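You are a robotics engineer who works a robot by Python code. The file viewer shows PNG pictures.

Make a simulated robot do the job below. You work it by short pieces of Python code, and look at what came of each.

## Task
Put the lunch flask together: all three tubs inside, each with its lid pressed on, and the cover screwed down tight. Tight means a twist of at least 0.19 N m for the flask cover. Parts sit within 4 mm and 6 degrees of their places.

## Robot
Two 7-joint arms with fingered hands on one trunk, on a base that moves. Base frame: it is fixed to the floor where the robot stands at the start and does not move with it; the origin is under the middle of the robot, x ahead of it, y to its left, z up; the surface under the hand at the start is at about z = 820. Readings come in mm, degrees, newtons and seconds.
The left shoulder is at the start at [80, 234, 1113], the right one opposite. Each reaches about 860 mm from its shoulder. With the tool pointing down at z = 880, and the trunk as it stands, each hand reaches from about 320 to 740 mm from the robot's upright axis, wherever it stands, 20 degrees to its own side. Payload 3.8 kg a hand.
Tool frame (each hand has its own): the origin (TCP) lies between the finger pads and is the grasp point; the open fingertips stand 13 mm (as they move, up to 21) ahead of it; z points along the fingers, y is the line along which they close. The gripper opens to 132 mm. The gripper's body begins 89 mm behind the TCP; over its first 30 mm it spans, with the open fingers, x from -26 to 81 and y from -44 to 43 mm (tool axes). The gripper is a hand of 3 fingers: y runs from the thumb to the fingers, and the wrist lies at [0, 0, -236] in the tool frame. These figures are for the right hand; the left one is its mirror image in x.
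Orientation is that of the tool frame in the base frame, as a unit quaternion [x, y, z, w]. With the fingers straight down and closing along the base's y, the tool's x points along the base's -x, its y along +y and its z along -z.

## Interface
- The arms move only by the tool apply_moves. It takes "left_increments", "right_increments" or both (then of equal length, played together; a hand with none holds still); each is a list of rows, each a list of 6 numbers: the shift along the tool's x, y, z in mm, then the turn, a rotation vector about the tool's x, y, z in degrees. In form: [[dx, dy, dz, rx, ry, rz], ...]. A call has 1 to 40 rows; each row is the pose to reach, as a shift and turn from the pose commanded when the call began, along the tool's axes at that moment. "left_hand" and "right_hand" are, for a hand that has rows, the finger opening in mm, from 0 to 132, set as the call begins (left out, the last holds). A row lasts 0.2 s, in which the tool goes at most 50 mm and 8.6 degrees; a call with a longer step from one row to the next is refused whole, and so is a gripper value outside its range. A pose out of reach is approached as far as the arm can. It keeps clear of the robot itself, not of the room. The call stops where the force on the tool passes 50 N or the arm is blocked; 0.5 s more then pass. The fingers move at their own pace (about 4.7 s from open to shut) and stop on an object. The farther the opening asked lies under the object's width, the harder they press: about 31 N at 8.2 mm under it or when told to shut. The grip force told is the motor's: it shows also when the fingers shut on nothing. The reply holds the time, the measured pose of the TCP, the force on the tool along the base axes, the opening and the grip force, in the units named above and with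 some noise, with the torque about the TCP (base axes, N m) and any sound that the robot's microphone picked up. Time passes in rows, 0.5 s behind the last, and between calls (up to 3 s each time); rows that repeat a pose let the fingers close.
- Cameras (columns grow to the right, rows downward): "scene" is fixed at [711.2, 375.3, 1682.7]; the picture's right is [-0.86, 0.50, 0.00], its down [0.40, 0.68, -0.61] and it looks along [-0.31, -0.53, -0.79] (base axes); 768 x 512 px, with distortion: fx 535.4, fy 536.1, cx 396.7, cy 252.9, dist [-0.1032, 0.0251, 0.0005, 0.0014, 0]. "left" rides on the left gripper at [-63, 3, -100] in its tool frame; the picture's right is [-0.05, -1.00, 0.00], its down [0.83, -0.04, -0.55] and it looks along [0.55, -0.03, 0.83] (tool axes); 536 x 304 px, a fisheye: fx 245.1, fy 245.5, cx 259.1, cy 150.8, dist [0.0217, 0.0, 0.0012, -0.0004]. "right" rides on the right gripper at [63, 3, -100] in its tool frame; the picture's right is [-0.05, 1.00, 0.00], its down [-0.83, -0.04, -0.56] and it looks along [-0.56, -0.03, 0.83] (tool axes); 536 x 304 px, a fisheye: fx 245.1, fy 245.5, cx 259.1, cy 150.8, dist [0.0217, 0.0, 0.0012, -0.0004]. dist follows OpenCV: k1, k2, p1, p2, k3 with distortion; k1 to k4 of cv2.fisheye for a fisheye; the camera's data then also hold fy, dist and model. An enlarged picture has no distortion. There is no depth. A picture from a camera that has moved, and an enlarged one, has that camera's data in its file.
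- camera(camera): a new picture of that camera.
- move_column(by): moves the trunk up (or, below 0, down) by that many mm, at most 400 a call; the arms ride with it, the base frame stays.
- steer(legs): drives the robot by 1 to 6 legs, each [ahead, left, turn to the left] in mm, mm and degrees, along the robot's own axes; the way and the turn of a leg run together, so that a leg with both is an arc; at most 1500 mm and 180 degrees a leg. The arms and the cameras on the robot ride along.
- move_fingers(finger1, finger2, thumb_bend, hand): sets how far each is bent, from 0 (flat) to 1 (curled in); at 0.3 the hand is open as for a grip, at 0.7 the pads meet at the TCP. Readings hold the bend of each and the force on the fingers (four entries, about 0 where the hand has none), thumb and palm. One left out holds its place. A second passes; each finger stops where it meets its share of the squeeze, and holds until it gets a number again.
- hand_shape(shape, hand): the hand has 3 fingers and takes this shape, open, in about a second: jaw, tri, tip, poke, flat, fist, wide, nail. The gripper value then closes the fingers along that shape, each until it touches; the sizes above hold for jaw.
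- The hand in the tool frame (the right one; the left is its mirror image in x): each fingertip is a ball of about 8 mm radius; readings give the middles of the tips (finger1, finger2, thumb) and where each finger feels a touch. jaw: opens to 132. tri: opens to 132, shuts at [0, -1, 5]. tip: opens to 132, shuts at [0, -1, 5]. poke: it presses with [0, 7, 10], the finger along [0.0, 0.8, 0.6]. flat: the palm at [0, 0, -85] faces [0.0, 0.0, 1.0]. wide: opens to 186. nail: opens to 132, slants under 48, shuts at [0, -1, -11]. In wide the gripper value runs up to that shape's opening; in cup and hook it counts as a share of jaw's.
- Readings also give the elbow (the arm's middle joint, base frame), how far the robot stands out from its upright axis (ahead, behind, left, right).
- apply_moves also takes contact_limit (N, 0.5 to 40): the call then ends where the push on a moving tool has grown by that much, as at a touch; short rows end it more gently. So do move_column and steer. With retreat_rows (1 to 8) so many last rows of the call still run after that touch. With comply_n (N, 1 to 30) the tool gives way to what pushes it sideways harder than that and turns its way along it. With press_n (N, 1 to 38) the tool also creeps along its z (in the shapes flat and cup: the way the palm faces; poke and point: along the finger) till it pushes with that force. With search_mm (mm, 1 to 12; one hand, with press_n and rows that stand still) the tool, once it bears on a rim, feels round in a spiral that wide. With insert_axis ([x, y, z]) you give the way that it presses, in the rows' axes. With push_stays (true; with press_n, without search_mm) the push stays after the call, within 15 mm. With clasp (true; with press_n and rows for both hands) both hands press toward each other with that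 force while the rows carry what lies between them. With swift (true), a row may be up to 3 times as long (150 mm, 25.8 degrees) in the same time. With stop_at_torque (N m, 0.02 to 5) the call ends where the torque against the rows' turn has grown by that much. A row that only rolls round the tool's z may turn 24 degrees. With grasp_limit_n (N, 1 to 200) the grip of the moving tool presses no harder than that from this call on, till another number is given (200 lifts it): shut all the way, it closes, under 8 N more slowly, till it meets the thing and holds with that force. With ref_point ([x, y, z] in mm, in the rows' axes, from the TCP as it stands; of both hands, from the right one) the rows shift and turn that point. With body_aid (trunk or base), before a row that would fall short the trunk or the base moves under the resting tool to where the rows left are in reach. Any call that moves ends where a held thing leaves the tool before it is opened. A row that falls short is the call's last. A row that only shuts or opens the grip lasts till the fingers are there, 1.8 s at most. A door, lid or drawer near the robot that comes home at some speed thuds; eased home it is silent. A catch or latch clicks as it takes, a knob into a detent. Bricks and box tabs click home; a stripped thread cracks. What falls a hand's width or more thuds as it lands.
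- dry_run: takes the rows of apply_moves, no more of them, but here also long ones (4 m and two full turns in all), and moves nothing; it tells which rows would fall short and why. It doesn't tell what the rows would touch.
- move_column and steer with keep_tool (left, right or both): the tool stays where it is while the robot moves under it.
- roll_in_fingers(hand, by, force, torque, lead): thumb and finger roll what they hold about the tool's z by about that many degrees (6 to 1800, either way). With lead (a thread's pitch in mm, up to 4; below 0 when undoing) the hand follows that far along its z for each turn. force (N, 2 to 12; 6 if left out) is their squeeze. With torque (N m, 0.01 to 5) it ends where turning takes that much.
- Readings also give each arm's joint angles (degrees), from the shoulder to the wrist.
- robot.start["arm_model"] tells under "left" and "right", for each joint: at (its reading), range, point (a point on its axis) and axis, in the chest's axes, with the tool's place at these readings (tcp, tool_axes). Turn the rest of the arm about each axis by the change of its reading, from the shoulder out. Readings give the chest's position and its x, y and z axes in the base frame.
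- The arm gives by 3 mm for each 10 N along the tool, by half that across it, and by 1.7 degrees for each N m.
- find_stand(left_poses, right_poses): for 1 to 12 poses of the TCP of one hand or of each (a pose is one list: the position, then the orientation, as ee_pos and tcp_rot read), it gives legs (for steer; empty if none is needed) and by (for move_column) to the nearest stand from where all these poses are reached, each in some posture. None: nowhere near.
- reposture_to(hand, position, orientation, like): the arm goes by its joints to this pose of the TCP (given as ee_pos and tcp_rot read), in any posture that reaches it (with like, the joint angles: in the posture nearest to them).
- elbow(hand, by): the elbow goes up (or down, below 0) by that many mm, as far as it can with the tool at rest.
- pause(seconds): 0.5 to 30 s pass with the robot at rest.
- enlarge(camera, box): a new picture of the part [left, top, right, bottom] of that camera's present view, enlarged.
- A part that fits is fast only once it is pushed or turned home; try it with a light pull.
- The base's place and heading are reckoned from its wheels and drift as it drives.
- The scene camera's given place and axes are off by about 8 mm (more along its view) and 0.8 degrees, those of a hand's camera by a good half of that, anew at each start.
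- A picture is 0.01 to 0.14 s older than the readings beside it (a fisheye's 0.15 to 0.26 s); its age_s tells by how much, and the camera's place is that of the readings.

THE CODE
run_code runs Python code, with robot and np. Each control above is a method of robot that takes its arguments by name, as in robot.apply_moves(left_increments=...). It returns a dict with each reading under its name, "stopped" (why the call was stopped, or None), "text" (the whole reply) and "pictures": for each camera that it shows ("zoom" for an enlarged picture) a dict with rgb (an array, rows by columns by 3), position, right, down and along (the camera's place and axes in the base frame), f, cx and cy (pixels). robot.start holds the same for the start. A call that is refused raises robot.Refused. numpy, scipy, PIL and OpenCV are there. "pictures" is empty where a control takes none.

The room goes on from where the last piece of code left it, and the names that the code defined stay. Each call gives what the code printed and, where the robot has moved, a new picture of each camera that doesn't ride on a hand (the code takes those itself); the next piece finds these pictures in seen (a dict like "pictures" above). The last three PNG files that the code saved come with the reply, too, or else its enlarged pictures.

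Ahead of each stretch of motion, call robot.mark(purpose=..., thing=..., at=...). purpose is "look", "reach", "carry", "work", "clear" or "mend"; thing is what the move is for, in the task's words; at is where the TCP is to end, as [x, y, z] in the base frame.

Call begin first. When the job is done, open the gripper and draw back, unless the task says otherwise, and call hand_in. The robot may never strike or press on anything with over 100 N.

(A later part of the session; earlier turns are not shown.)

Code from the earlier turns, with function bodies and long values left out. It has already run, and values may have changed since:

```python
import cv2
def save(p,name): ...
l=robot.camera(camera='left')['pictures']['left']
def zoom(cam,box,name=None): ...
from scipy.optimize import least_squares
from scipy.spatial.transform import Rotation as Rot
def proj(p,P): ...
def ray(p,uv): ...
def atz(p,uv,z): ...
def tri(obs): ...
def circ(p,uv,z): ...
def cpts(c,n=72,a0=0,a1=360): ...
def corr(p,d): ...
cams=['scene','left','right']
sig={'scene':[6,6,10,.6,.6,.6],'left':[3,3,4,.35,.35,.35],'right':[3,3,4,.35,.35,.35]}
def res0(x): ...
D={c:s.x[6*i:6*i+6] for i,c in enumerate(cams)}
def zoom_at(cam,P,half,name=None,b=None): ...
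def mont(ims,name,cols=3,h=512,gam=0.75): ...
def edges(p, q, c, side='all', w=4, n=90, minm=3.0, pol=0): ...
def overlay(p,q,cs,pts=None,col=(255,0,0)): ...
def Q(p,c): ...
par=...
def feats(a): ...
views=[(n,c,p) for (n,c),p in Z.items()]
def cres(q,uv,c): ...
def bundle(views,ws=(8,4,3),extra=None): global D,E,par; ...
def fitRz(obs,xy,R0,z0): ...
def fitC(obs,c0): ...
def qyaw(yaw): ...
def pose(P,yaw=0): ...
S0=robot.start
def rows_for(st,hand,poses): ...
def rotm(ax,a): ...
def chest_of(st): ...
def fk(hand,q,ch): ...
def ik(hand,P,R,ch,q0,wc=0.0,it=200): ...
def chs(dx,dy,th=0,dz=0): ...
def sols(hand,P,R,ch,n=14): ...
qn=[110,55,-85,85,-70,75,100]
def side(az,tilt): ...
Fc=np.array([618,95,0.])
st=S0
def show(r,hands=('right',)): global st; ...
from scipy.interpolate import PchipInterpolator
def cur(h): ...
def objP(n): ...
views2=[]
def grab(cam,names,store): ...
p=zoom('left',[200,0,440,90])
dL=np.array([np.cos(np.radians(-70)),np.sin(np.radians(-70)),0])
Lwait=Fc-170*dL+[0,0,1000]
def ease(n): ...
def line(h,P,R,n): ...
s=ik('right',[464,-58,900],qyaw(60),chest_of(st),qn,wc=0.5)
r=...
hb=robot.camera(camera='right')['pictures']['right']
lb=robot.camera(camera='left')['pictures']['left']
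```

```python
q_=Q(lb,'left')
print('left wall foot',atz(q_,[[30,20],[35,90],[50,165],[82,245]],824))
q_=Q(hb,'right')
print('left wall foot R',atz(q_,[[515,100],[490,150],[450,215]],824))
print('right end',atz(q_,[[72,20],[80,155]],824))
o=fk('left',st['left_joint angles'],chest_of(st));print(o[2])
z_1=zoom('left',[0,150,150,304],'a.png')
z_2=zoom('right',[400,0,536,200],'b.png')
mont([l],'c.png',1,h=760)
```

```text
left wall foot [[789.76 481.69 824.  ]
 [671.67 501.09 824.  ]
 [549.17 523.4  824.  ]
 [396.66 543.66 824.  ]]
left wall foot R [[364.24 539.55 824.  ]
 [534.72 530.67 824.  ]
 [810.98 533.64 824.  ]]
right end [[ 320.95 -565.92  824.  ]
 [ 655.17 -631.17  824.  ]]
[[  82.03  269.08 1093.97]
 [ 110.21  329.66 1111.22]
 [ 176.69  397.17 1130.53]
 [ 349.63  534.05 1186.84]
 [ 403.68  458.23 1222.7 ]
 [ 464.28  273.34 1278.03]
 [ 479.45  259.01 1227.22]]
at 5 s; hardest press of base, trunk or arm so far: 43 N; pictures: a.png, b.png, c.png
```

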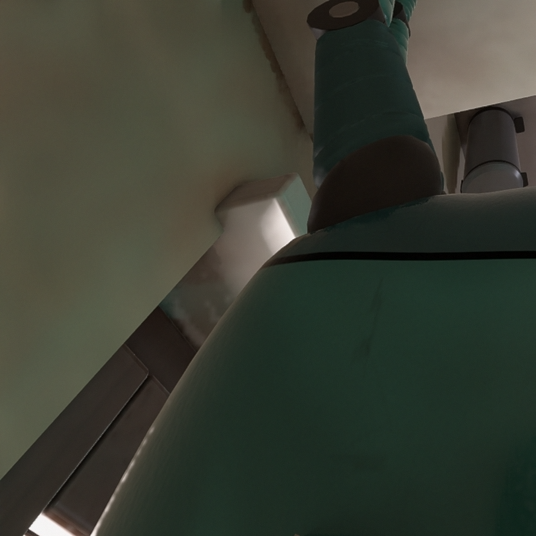

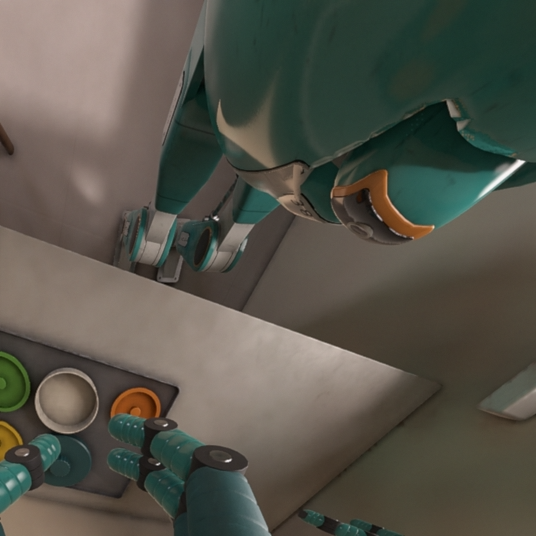

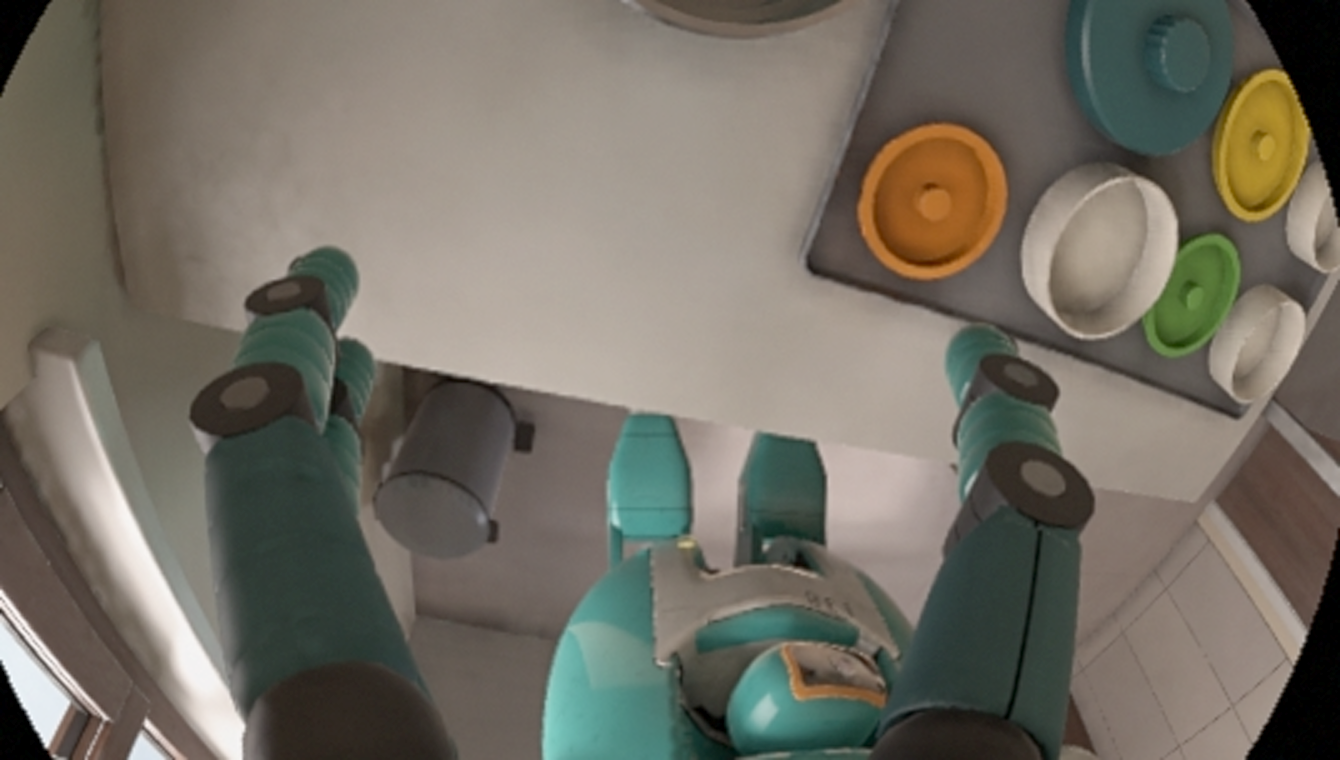

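```python
from scipy.interpolate import CubicSpline
def wall_d(P): return (P[0]-397)*-0.165+(P[1]-544)*-0.986
def spline(h,way,n,ts=None,e=ease):
    p0,R0=cur(h)
    X=np.array([np.r_[p0,0,0,0]]+[np.r_[P,(R0.inv()*R).as_rotvec()] for P,R in way])
    if ts is None:
        dl=np.hypot(np.linalg.norm(np.diff(X[:,:3],axis=0),axis=1),np.linalg.norm(np.diff(X[:,3:],axis=0),axis=1)*250)
        ts=np.r_[0,np.cumsum(dl)]/dl.sum()
    f=PchipInterpolator(ts,X)
    return [(x[:3],R0*Rot.from_rotvec(x[3:])) for x in f(e(n))]
def worst_elbow(W,Sh):
    v=W-Sh;d=np.linalg.norm(v);u=v/d;a=(323**2-299**2+d*d)/(2*d);rad=np.sqrt(max(0,323**2-a*a));n=np.array([-0.165,-0.986,0])
    return wall_d(Sh+a*u)-rad*np.linalg.norm(n-(n@u)*u),d
p0,R0=cur('left');R2=side(-100,12);R1=R0*Rot.from_rotvec(0.22*(R0.inv()*R2).as_rotvec())
pathL=spline('left',[([605,135,1058],R1),([621,113,1020],R2)],18)
Sh=np.array([110,330,1111.])
for P,R in [(p0,R0)]+pathL+[(np.array([621,111,z]),side(-100,6)) for z in (980,930,885)]:
    W=P+R.apply([0,0,-236]);tips=P+R.apply([[28,82,13],[28,-84,13],[-28,82,13],[-28,-84,13]])
    print(P.round(),W.round(),np.round(worst_elbow(W,Sh)),round(wall_d(W)),tips[:,2].min().round())
print(robot.dry_run(left_increments=rows_for(st,'left',pathL+[(np.array([619,100,885]),side(-100,6))]))['text'])
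```

```text
[ 530.  211. 1059.] [ 465.  272. 1277.] [ 18. 396.] 257 1024.0
[ 537.  203. 1059.] [ 471.  269. 1276.] [ 22. 402.] 259 1023.0
[ 548.  192. 1059.] [ 481.  263. 1274.] [ 28. 411.] 263 1022.0
[ 562.  178. 1059.] [ 493.  257. 1270.] [ 35. 422.] 267 1020.0
[ 578.  163. 1059.] [ 507.  251. 1266.] [ 43. 434.] 271 1018.0
[ 593.  148. 1058.] [ 521.  248. 1260.] [ 49. 445.] 272 1015.0
[ 603.  137. 1058.] [ 531.  250. 1252.] [ 50. 451.] 268 1013.0
[ 607.  132. 1058.] [ 536.  260. 1242.] [ 44. 451.] 257 1010.0
[ 610.  128. 1056.] [ 541.  272. 1230.] [ 37. 451.] 244 1007.0
[ 613.  124. 1054.] [ 549.  285. 1215.] [ 31. 453.] 230 1003.0
[ 615.  121. 1050.] [ 559.  297. 1197.] [ 27. 458.] 216 1000.0
[ 617.  119. 1046.] [ 571.  309. 1178.] [ 25. 466.] 203 996.0
[ 619.  117. 1042.] [ 585.  320. 1158.] [ 25. 477.] 190 994.0
[ 620.  115. 1038.] [ 599.  328. 1138.] [ 28. 490.] 180 992.0
[ 620.  114. 1033.] [ 615.  334. 1119.] [ 33. 505.] 171 990.0
[ 621.  113. 1029.] [ 629.  338. 1102.] [ 41. 519.] 165 990.0
[ 621.  113. 1025.] [ 642.  340. 1088.] [ 50. 533.] 161 990.0
[ 621.  113. 1022.] [ 653.  340. 1077.] [ 58. 544.] 159 990.0
[ 621.  113. 1020.] [ 661.  340. 1069.] [ 65. 553.] 157 990.0
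[621 111 980] [ 662.  342. 1005.] [ 74. 562.] 155 951.0
[621 111 930] [662. 342. 955.] [ 86. 574.] 155 901.0
[621 111 885] [662. 342. 910.] [104. 587.] 155 856.0
every row is in reach
left fingertips at the last pose, as now bent (base frame): [[691.0, 82.0, 896.0], [692.0, 84.0, 872.0], [545.0, 110.0, 884.0]]
at 5 s; hardest press of base, trunk or arm so far: 43 N; pictures: scene
```

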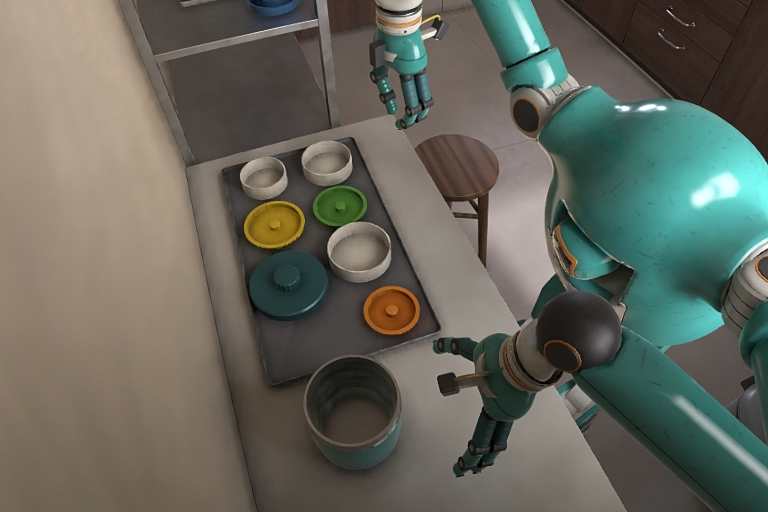

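```python
rv=(R0.inv()*R2).as_rotvec()
pathL=spline('left',[([625,115,1058],R0*Rot.from_rotvec(0.18*rv)),([652,88,1048],R0*Rot.from_rotvec(0.55*rv)),([621,113,1020],R2)],20)
ds=[worst_elbow(P+R.apply([0,0,-236]),Sh)[0] for P,R in pathL];print(np.round(ds))
rows=rows_for(st,'left',pathL)
dr=robot.dry_run(left_increments=rows)['text'];print(dr)
def chk(r):
    if r['stopped']: raise RuntimeError('stopped: '+str(r['stopped']))
if 'every row' in dr and min(ds[5:])>50:
    robot.mark(purpose='mend',thing='left arm off the wall, to the flask',at=[621,113,1020])
    r=robot.apply_moves(left_increments=rows);show(r,('left','right'));chk(r)
    lb=robot.camera(camera='left')['pictures']['left'];mont([lb],'a.png',1,h=608)
```

```text
[25. 33. 44. 55. 65. 73. 77. 76. 71. 67. 62. 59. 57. 57. 58. 59. 61. 63. 64. 65.]
every row is in reach
left fingertips at the last pose, as now bent (base frame): [[693.0, 93.0, 1031.0], [694.0, 98.0, 1007.0], [547.0, 123.0, 1019.0]]
t 9.3 stopped: None
left [621.0, 113.7, 1019.8] ypr [-92.26   9.74 -77.76] F [0.1, 0.3, 0.1] T [-0.01, 0.0, -0.01] w 131.9 gf 0.1
   tips [[-12.4, 74.2, 5.4], [12.4, 74.0, 4.9], [-0.7, -75.7, 3.8]] ff [0.0, 0.0, 0.0, 0.1, 0.0, 0.0] q [81.8, 40.2, -27.0, 65.0, -52.5, 78.8, -158.9] elb [391.1, 446.4, 996.6]
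right [372.6, -184.4, 1161.8] ypr [ 8.26  0.11 -0.12] F [0.3, 0.1, -0.5] T [0.0, 0.04, 0.01] w 30.2 gf 0.1
   tips [[11.9, 23.0, 5.8], [-12.1, 22.8, 5.6], [0.3, -24.3, 3.6]] ff [0.1, 0.0, 0.1, 0.0, 0.0, 0.1] q [25.8, 136.7, 29.8, 106.8, -37.5, 98.4, 122.2] elb [141.4, -361.6, 1327.3]
  > left joints allow a turn about the tool's z of: [10.0, -360.0]
  > hardest press of base, trunk or arm so far: 43 N
  > stops so far: 2
at 9 s; hardest press of base, trunk or arm so far: 43 N; pictures: scene, a.png
```

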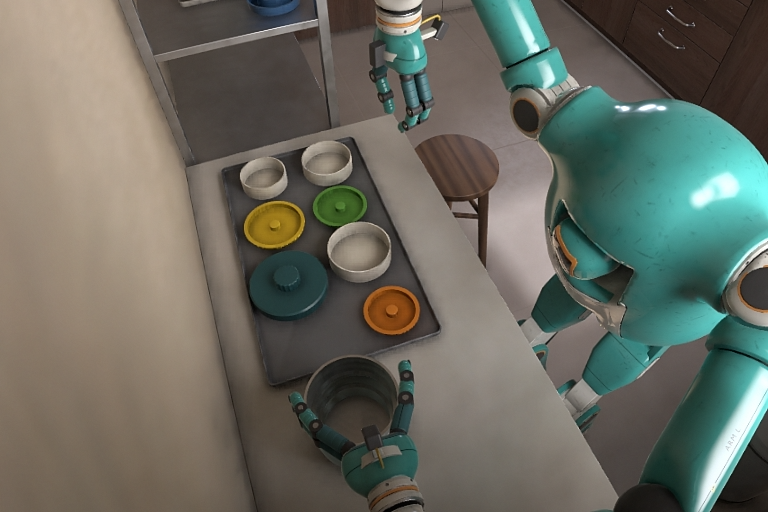

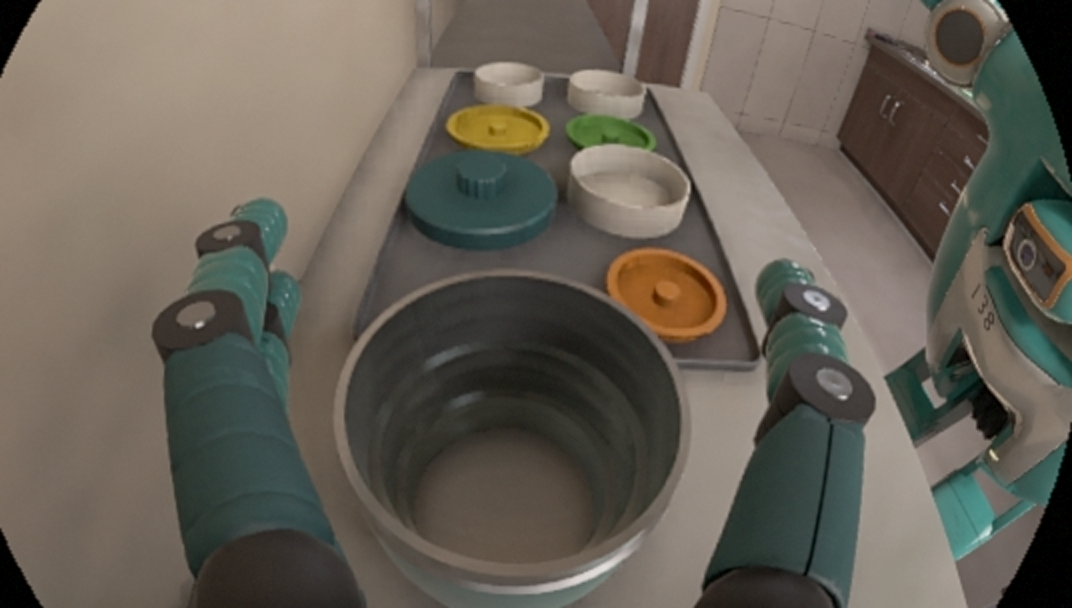

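```python
def fit_obj(pq,circs,x0,free=(0,1,2),ws=(14,7,4,3),n=120,tilt=False,minm=3.0):
    # pq: list of (picture, camera); circs: (dz,R,side,pol); x0: centre. Fits the centre (and tilt)
    x=np.r_[np.array(x0,float)[:3],0,0] if len(x0)==3 else np.array(x0,float)
    fr=list(free)+([3,4] if tilt else [])
    def camin(q,x):
        Ri=Rot.from_rotvec(np.radians([x[3],x[4],0])).inv();o=dict(q)
        o['position']=Ri.apply(q['position']-x[:3])
        for k_ in ('right','down','along'):o[k_]=Ri.apply(q[k_])
        return o
    for w in ws:
        E=[(i,c,edges(p,camin(q,x),[0,0,c[0],c[1]],c[2],w,n=n,pol=c[3],minm=minm)) for i,(p,q) in enumerate(pq) for c in circs]
        E=[e for e in E if len(e[2])>2]
        def res(v):
            y=x.copy();y[fr]=v;qs=[camin(q,y) for p,q in pq]
            return np.concatenate([cres(qs[i],e,np.array([0,0,c[0],c[1]])) for i,c,e in E])
        s=least_squares(res,x[fr],loss='cauchy',f_scale=0.04*w);x[fr]=s.x
    ims=[overlay(p,camin(q,x),[[0,0,c[0],c[1]] for c in circs]) for p,q in pq]
    return x,(np.abs(s.fun)<0.2).sum(),len(s.fun),ims
pF=zoom('left',[155,120,355,304]);views2.append(('F','left',pF))
b,o=grab('left','oB',views2)
CF=[(0,par['FR'],'far',0),(0,par['Fr'],'all',1)]
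x,ni,nt,ims=fit_obj([(pF,Q(pF,'left'))],CF,[par['Fx'],par['Fy'],par['Fz']]);print(x,ni,nt);FL=x
pc=zoom_at('left',[600,-205,845],90);py=zoom_at('left',[567,-354,838],70)
mont([ims[0],o[0],pc,py],'a.png',2)
```

```text
[615.76  96.39 951.75   0.     0.  ] 163 205
at 9 s; hardest press of base, trunk or arm so far: 43 N; pictures: a.png
```

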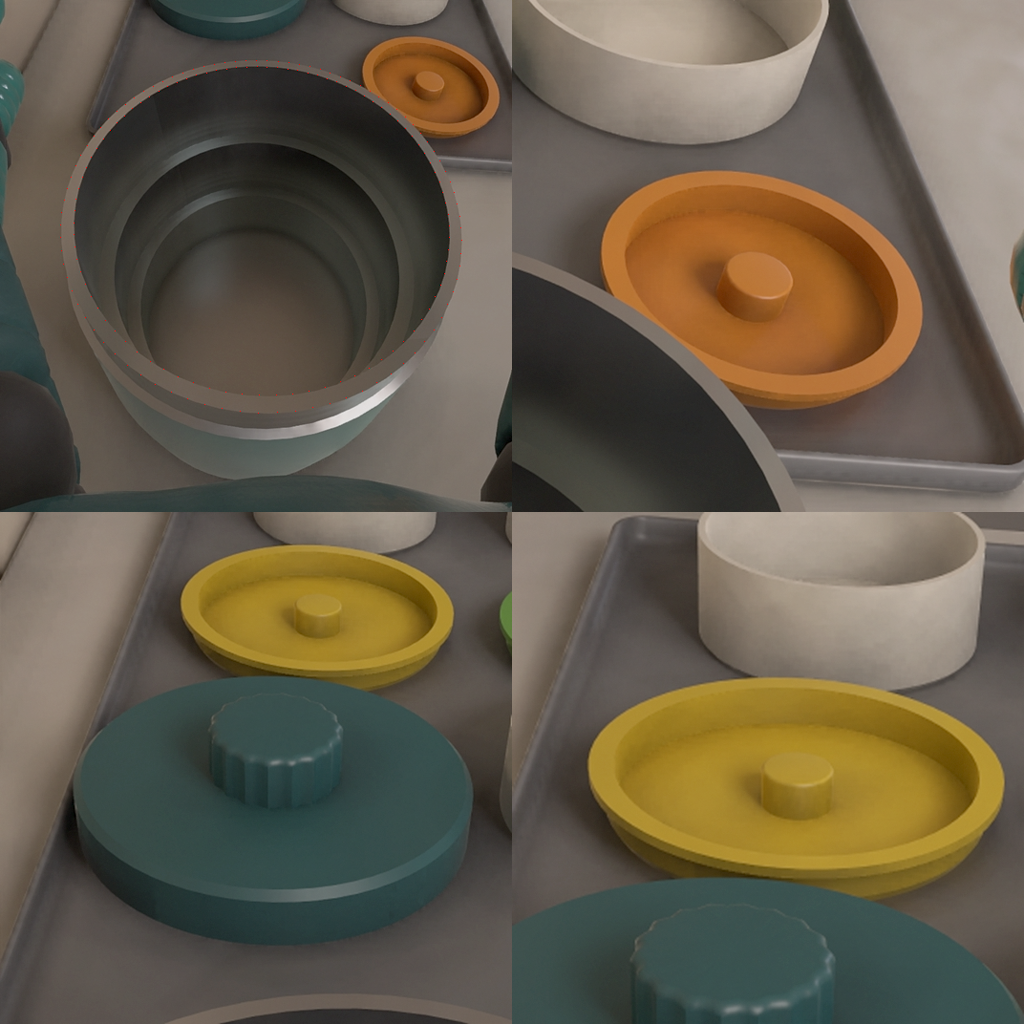

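```python
dL=np.array([np.cos(np.radians(-100)),np.sin(np.radians(-100)),0])
Lhold=np.r_[FL[:2],888]-10*dL
robot.mark(purpose='reach',thing='flask',at=list(map(float,Lhold)))
r=robot.hand_shape(shape='wide',hand='left');show(r,('left',));chk(r)
lb=robot.camera(camera='left')['pictures']['left'];p=zoom('scene',[250,340,480,512]);mont([lb,p],'a.png',1,h=560)
```

```text
t 10.2 stopped: None
left [621.0, 113.4, 1019.6] ypr [-92.16   9.75 -77.66] F [-0.3, -0.5, 0.6] T [-0.02, 0.01, -0.02] w 183.2 gf 0.0
   tips [[-11.7, 98.6, -11.5], [11.5, 98.9, -10.8], [0.1, -101.3, -16.0]] ff [0.0, 0.0, 0.0, 0.1, 0.0, 0.1] q [81.9, 40.2, -27.1, 65.0, -52.6, 78.8, -158.8] elb [393.8, 447.0, 997.4]
  > hardest press of base, trunk or arm so far: 43 N
  > stops so far: 2
at 10 s; hardest press of base, trunk or arm so far: 43 N; pictures: scene, a.png
```

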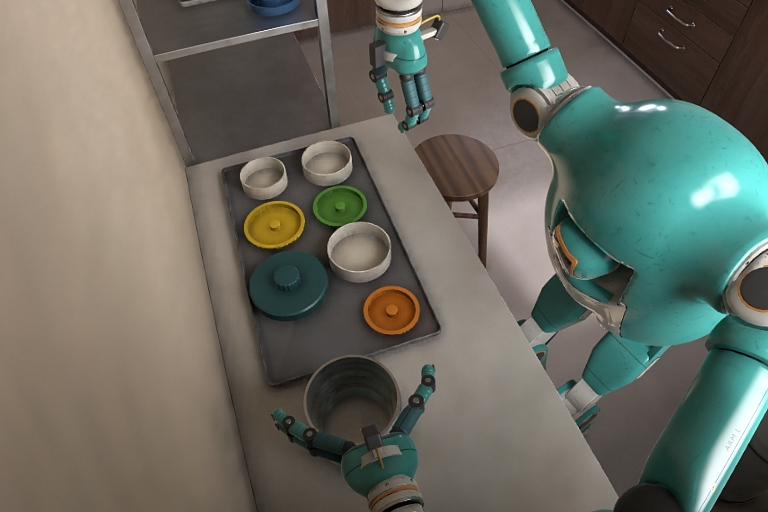

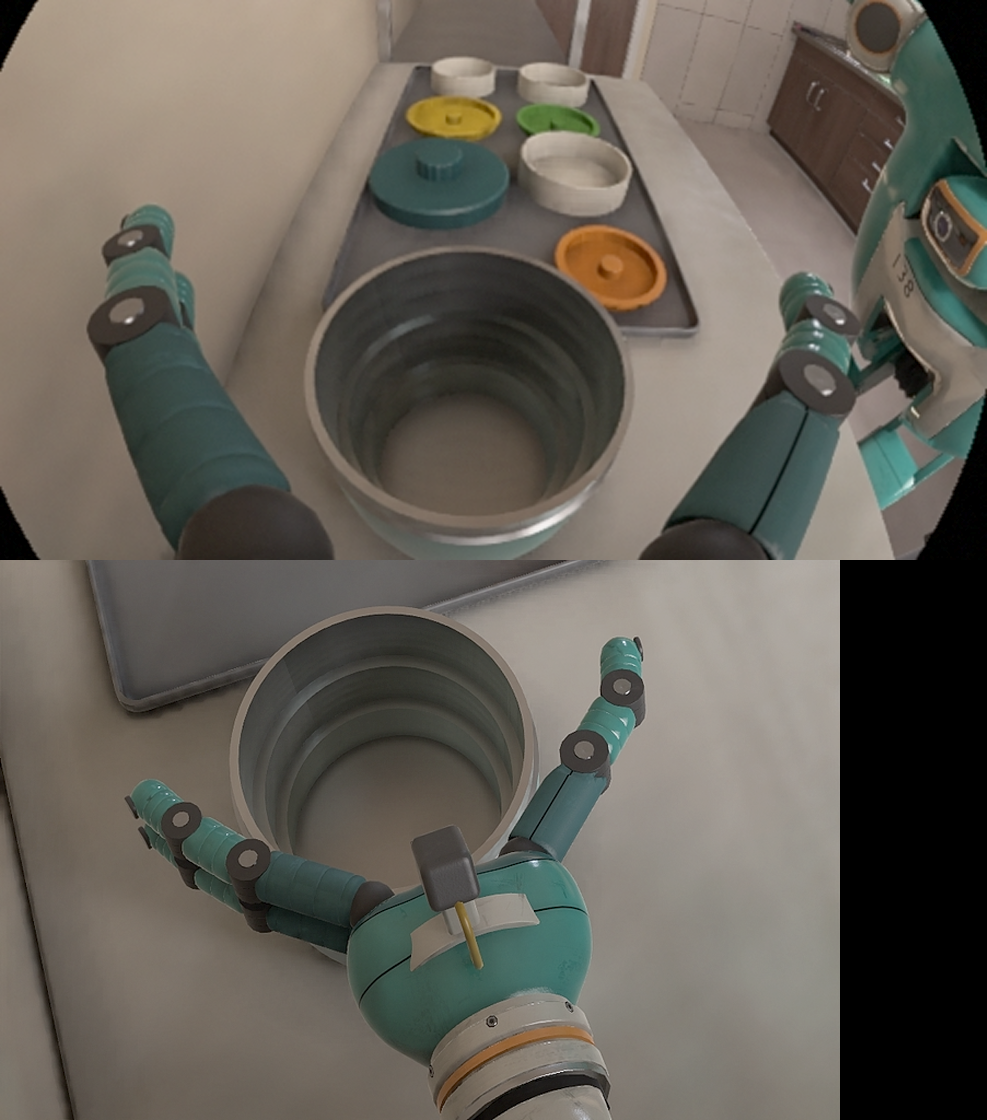

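```python
def in_tool_plane(q,uv,h,xp):
    P,R=cur(h);o=R.inv().apply(q['position']-P);d=R.inv().apply(ray(q,uv));t=(xp-o[0])/d[:,0];return o+d*t[:,None]
q_=Q(p,'scene');cv=lambda a:(np.array(a,float)-[0,560])*512/560
print(in_tool_plane(q_,cv([[372,905],[150,797]]),'left',-12),in_tool_plane(q_,cv([[248,858],[181,819]]),'left',-23))
print(in_tool_plane(q_,cv([[530,860],[621,657]]),'left',0),in_tool_plane(q_,cv([[583,750],[622,686]]),'left',-11))
print('inner edges',in_tool_plane(q_,cv([[355,876],[275,850],[392,890]]),'left',-12),in_tool_plane(q_,cv([[512,835],[560,768]]),'left',0))
print('cam',in_tool_plane(q_,cv([[435,830],[452,905]]),'left',-70))
```

```text
[[-12.    27.21 -81.85]
 [-12.    95.35  -4.91]] [[-23.    64.92 -52.42]
 [-23.    84.98 -26.64]]
[[   0.    -33.95  -81.01]
 [   0.   -101.25   -9.71]] [[-11.   -68.06 -51.48]
 [-11.   -93.53 -30.26]]
inner edges [[-12.    29.86 -68.38]
 [-12.    55.12 -46.32]
 [-12.    18.69 -79.08]] [[  0.   -31.21 -68.58]
 [  0.   -58.73 -48.68]]
cam [[ -70.      0.75  -96.85]
 [ -70.      3.96 -124.76]]
at 10 s; hardest press of base, trunk or arm so far: 43 N; pictures: none, as the robot has not moved
```

```python
pth=spline('left',[(Lhold+[0,0,85]-4*dL,side(-100,7)),(Lhold,side(-100,6))],9)
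r=robot.apply_moves(left_increments=rows_for(st,'left',pth));show(r,('left',));chk(r)
print('elbow to wall',wall_d(r['left_elbow']))
robot.mark(purpose='reach',thing='lid of the small tub',at=[462,-57,842])
s=ik('right',[462,-57,900],qyaw(60),chest_of(st),qn,wc=0.5)
r=robot.reposture_to(hand='right',position=[462,-57,900],orientation=list(map(float,qyaw(60).as_quat())),like=list(map(float,s[0])))
show(r,('left','right'));print(r['chest position']);chk(r)
hb=robot.camera(camera='right')['pictures']['right'];lb=robot.camera(camera='left')['pictures']['left']
mont([hb,lb],'a.png',1,h=608)
```

```text
t 12.5 stopped: None
left [616.1, 105.7, 888.7] ypr [-90.81  10.13 -84.11] F [-0.1, 0.3, 0.3] T [0.01, 0.02, 0.02] w 185.7 gf 0.0
   tips [[-12.2, 101.7, -13.0], [11.8, 102.1, -12.7], [0.1, -101.3, -16.0]] ff [0.0, 0.1, 0.0, 0.1, 0.0, 0.1] q [70.3, 15.1, 9.1, 51.8, -87.1, 97.5, -172.3] elb [360.7, 352.3, 899.7]
  > left joints allow a turn about the tool's z of: [0.0, -340.0]
  > hardest press of base, trunk or arm so far: 43 N
  > stops so far: 2
elbow to wall 195.0057
t 16.5 stopped: None
left [616.6, 105.5, 888.5] ypr [-90.81  10.01 -84.  ] F [0.3, -0.1, 0.0] T [0.0, 0.01, -0.02] w 185.7 gf 0.1
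   tips [[-12.2, 101.7, -13.0], [11.8, 102.1, -12.7], [0.1, -101.3, -16.0]] ff [0.1, 0.0, 0.0, 0.0, 0.0, 0.1] q [70.4, 15.2, 9.0, 51.8, -87.0, 97.4, -172.3] elb [363.2, 349.7, 897.2]
right [461.7, -58.3, 899.1] ypr [59.9   0.06  0.1 ] F [0.3, 0.1, -0.7] T [-0.01, -0.02, 0.02] w 30.3 gf 0.0
   tips [[11.9, 23.0, 5.8], [-12.1, 22.8, 5.6], [0.3, -24.3, 3.6]] ff [0.0, 0.0, 0.1, 0.1, 0.0, 0.1] q [116.1, 68.9, -85.1, 120.0, -80.5, 80.0, 105.3] elb [357.0, -335.1, 1182.5]
  > hardest press of base, trunk or arm so far: 43 N
  > stops so far: 2
[63.6, 95.2, 1102.0]
at 17 s; hardest press of base, trunk or arm so far: 43 N; pictures: scene, a.png
```

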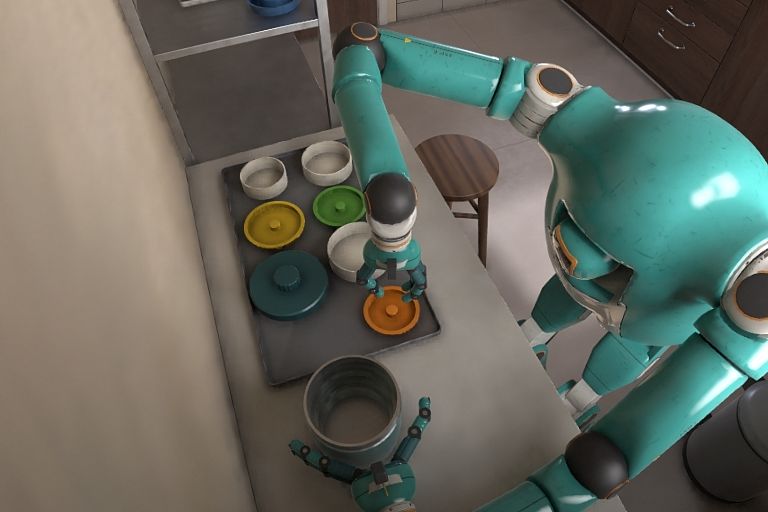

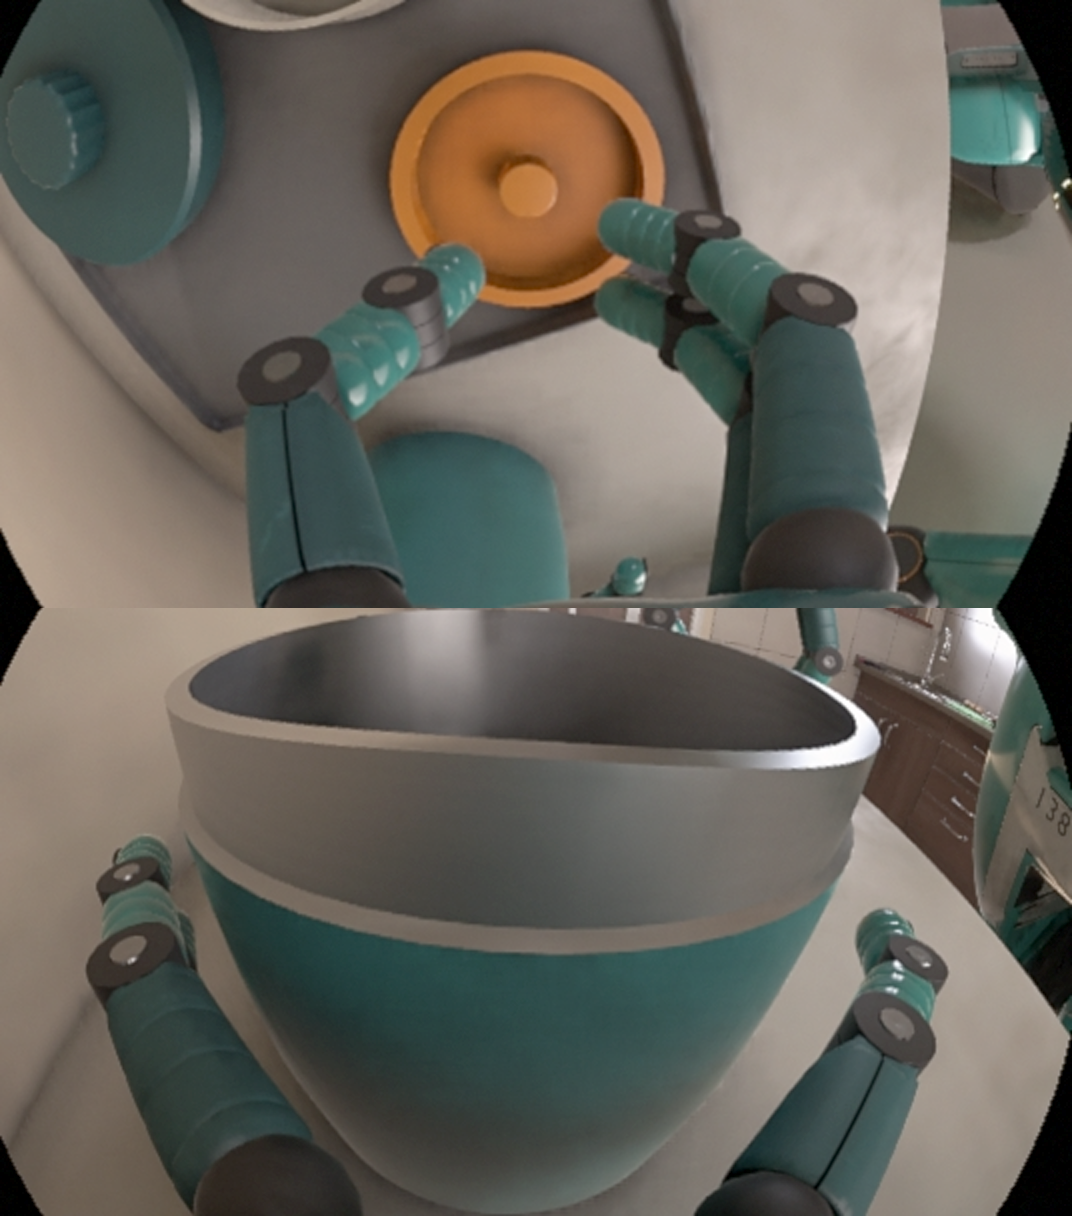

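```python
q_=Q(hb,'right')
print('thumb PIP,DIP',in_tool_plane(q_,np.array([[283,366],[401,284]])/2,'right',11))
print('finger PIP,DIP',in_tool_plane(q_,np.array([[814,294],[707,220]])/2,'right',23))
P,R=cur('right');print(proj(q_,P+R.apply(st['right_fingertips']))*2)
ps=zoom('scene',[330,235,460,340],'b.png')
po=zoom('right',[180,15,350,175]);views2.append(('o','right',po))
def CL(n): return [(0,par[n+'R'],'all',0),(0,par['orr' if n=='o' else n+'r'],'all',1)]
x,ni,nt,ims=fit_obj([(po,Q(po,'right'))],CL('o'),[par['ox'],par['oy'],par['lz']]);print(x,ni,nt)
im=ims[0]
for t in st['right_fingertips']:
    X=P+R.apply(t);q=Q(po,'right');u=proj(q,X)[0];cv2.circle(im,tuple(int(round(v)) for v in u),int(8*q['f']/((X-q['position'])@q['along'])),(255,0,0),1)
mont([im],'a.png',1,h=900)
```

```text
thumb PIP,DIP [[ 11.   -41.04 -43.16]
 [ 11.   -24.29 -17.95]]
finger PIP,DIP [[ 23.    46.18 -45.81]
 [ 23.    37.05 -18.82]]
[[613.26 220.68]
 [608.4  303.14]
 [425.3  275.1 ]]
[461.21 -60.82 843.86   0.     0.  ] 32 81
at 17 s; hardest press of base, trunk or arm so far: 43 N; pictures: b.png, a.png
```

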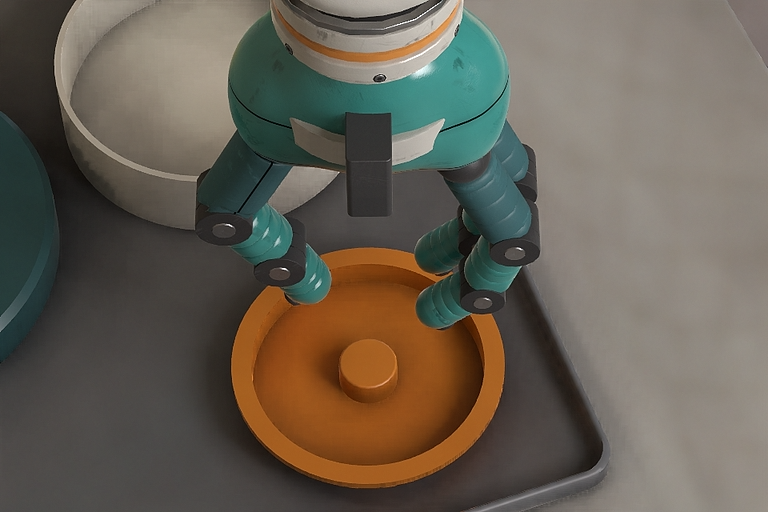

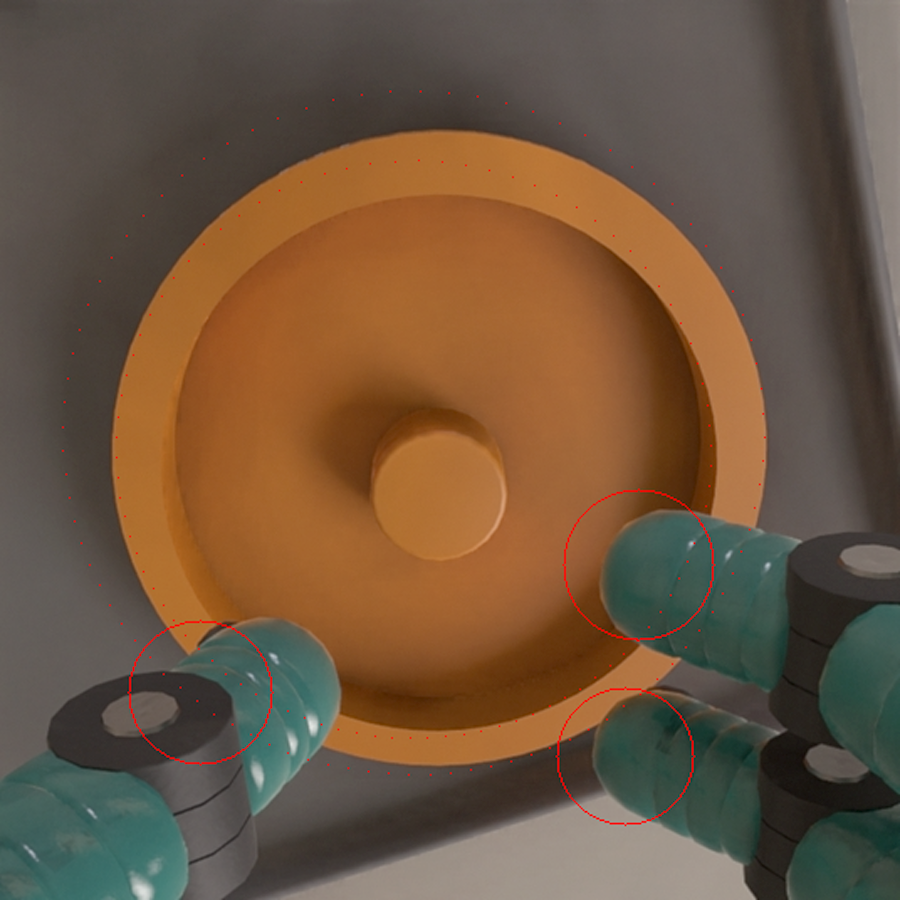

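```python
def shiftcam(q,b):
    Rz=Rot.from_euler('z',b[2],degrees=True);o=dict(q);o['position']=Rz.apply(q['position'])+[b[0],b[1],0]
    for k_ in ('right','down','along'):o[k_]=Rz.apply(q[k_])
    return o
# edge points per view, found after a local fit of each thing
def circs_of(n):
    if n in 'gyo': return [(0,par[n+'R'],'far',0),(0,par['orr' if n=='o' else n+'r'],'all',1)]
    if n in 'SMB': return [(0,par[n+'R'],'far',-1),(0,par[n+'r'],'near',1),(par['tz']-par[n+'z'],par[n+'R'],'near',-1)]
    return [(0,par['FR'],'far',0),(0,par['Fr'],'all',1)]
def cen(n): return np.array([par[n+'x'],par[n+'y'],par['lz'] if n in 'gyo' else par[n+'z']])
OBS=[]
def add_view(n,c,p,grp,x0=None):
    q=Q(p,c);x=cen(n)
    if grp not in('s','l0','r0'):
        x,ni,nt,_=fit_obj([(p,q)],circs_of(n),cen(n) if x0 is None else x0);print(n,c,grp,(x[:3]-cen(n)).round(1),ni,nt)
        if ni<0.55*nt: return
    fis=[i for i,f in enumerate(feats(par)) if f[0]==n]
    for fi,cc in zip(fis,circs_of(n)):
        c4=np.array([x[0],x[1],x[2]+cc[0],cc[1]]);e=edges(p,q,c4,cc[2],3,pol=cc[3])
        if len(e)>5:
            e=e[np.abs(cres(q,e,c4))<0.5]
            if len(e)>5: OBS.append((c,grp,p,fi,e))
for n,c,p in views:
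    if n!='c': add_view(n,c,p,{'scene':'s','left':'l0','right':'r0'}[c])
c_=circ(Q(po,'right'),np.array([[112,450],[440,130],[767,450],[440,766]])*536/900,842);print(c_)
for i,(n,c,p) in enumerate(views2):
    grp=c[0]+('1' if i<9 else '2')
    add_view(n,c,p,grp,x0=[*c_[0],842] if grp=='r2' else None)
tipobs=(po,cur('right')[0]+cur('right')[1].apply(st['right_fingertips']),np.array([[668,577],[657,755],[275,685]])*536/900)
B0=np.zeros(3)
def bundle2():
    global par,D,B0
    keys=list(par);gs=sorted({o[1] for o in OBS}-{'s'});nk=len(keys)
    def unpack(x): return {c:x[6*i:6*i+6] for i,c in enumerate(cams)},x[18:21],dict(zip(keys,x[21:21+nk])),dict(zip(gs,x[21+nk:].reshape(-1,6)))
    def res(x):
        Dd,b,a,G=unpack(x);F=feats(a);out=[];cache={}
        for c,g,p,fi,e in OBS:
            if id(p) not in cache:
                q=corr(p,Dd[c]+(G[g] if g!='s' else 0))
                cache[id(p)]=shiftcam(q,b) if g in('s','l0','r0') else q
            o=cres(cache[id(p)],e,np.array(F[fi][1]));out.append(np.sign(o)*np.sqrt(np.log1p((o/0.4)**2))*0.6)
        out+=[Dd[c]/sig[c] for c in cams]+[b/[3,3,.3],(x[21:21+nk]-np.array([par[k] for k in keys]))*0.002]+[G[g]/[.4,.4,.4,.07,.07,.07] for g in gs]
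        dv=(proj(corr(tipobs[0],Dd['right']),tipobs[1])-tipobs[2])/5.4
        out.append(((dv[0]+dv[1])/4+dv[2]/2)/1.0)
        return np.concatenate(out)
    s=least_squares(res,np.r_[np.concatenate([D[c] for c in cams]),B0,[par[k] for k in keys],np.zeros(6*len(gs))],max_nfev=30)
    D,B0,par,G=unpack(s.x)
    cov=np.sqrt(np.diag(np.linalg.inv(s.jac.T@s.jac)))
    print(s.cost,D,B0,'sd right',cov[12:18],'tip res',s.fun[-2:]);print(G);print({k:round(float(v),1) for k,v in par.items()})
bundle2()
```

```text
(array([459.06, -57.05]), np.float64(48.033506332909646), np.float64(0.03928301639264505))
S right r1 [-0.9  4.1  0.6] 101 106
M right r1 [-0.8  4.1  0.7] 161 161
B right r1 [-0.6  4.1 -0.2] 144 144
g right r1 [-0.7  4.1  0.3] 190 192
y right r1 [-1.   4.4  1. ] 179 182
o right r1 [-0.6  4.2  0.1] 180 186
o left l1 [ 2.6  2.5 -2.4] 183 186
B left l1 [ 2.8  2.2 -2.8] 165 166
F left l1 [ 2.   2.8 -2.4] 104 108
F left l2 [-2.1  1.2  0.6] 163 205
o left l2 [-2.3  2.3  0.6] 154 185
B left l2 [-4.   2.3  0.8] 91 164
o right r2 [-3.3  3.4 -8.4] 161 177
79.71383188212258 {'scene': array([  4.95,   2.98, -10.55,  -0.82,  -0.02,   0.46]), 'left': array([-4.95,  1.16, -9.25,  0.08, -0.1 , -0.32]), 'right': array([-6.04,  2.88, -9.7 ,  0.02,  0.06,  0.05])} [-0.35  1.36 -0.12] sd right [0.58 0.75 0.77 0.07 0.08 0.08] tip res [-0.56 -1.82]
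{'l0': array([ 0.11, -0.81,  0.49,  0.1 ,  0.08,  0.01]), 'l1': array([ 0.29,  0.6 , -0.36, -0.04, -0.  ,  0.24]), 'l2': array([-0.49,  0.23, -0.22, -0.06, -0.08, -0.26]), 'r0': array([ 0.06, -0.32, -0.25,  0.05,  0.01, -0.06]), 'r1': array([-0.79, -0.26,  0.55,  0.03, -0.07,  0.05]), 'r2': array([ 0.7 ,  0.91, -0.38, -0.09,  0.07,  0.02])}
{'gx': 428.8, 'gy': -335.4, 'yx': 570.0, 'yy': -361.0, 'ox': 464.5, 'oy': -57.0, 'cx': 601.5, 'cy': -205.4, 'Sx': 538.8, 'Sy': -493.1, 'Mx': 396.8, 'My': -462.1, 'Bx': 452.7, 'By': -202.0, 'Fx': 622.3, 'Fy': 100.1, 'lz': 839.0, 'gR': 57.7, 'gr': 50.1, 'yR': 63.7, 'yr': 56.1, 'oR': 51.7, 'orr': 44.1, 'Sz': 860.2, 'Mz': 860.2, 'Bz': 860.3, 'SR': 50.2, 'MR': 56.2, 'BR': 62.2, 'Sr': 47.6, 'Mr': 53.6, 'Br': 59.6, 'tz': 826.1, 'Fz': 951.5, 'FR': 69.7, 'Fr': 65.5}
at 17 s; hardest press of base, trunk or arm so far: 43 N; pictures: none, as the robot has not moved
```

```python
def draw_tips(im,q,h='right',s=None):
    s=s or st
    P=np.array(s[h+'_ee_pos']);R=Rot.from_quat(s[h+'_tcp_rot'])
    for t in s[h+'_fingertips']:
        X=P+R.apply(t);v=X-q['position'];v/=np.linalg.norm(v);a=np.cross(v,q['down']);a/=np.linalg.norm(a);b=np.cross(v,a)
        th=np.linspace(0,2*np.pi,40)[:,None]
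        for u in proj(q,X+8*(np.cos(th)*a+np.sin(th)*b)): cv2.circle(im,tuple(int(round(w)) for w in u),0,(255,255,0),-1)
    return im
def Q(p,c):
    q=corr(p,D[c]);return shiftcam(q,B0) if c=='scene' else q
pt=zoom('right',[200,75,340,185]);ps=zoom('scene',[350,265,440,335])
fo=[f[1] for f in feats(par) if f[0]=='o']
mont([draw_tips(overlay(pt,Q(pt,'right'),fo),Q(pt,'right'))],'a.png',1,h=1072)
mont([draw_tips(overlay(ps,Q(ps,'scene'),fo),Q(ps,'scene'))],'b.png',1,h=1024)
```

```text
at 17 s; hardest press of base, trunk or arm so far: 43 N; pictures: a.png, b.png
```

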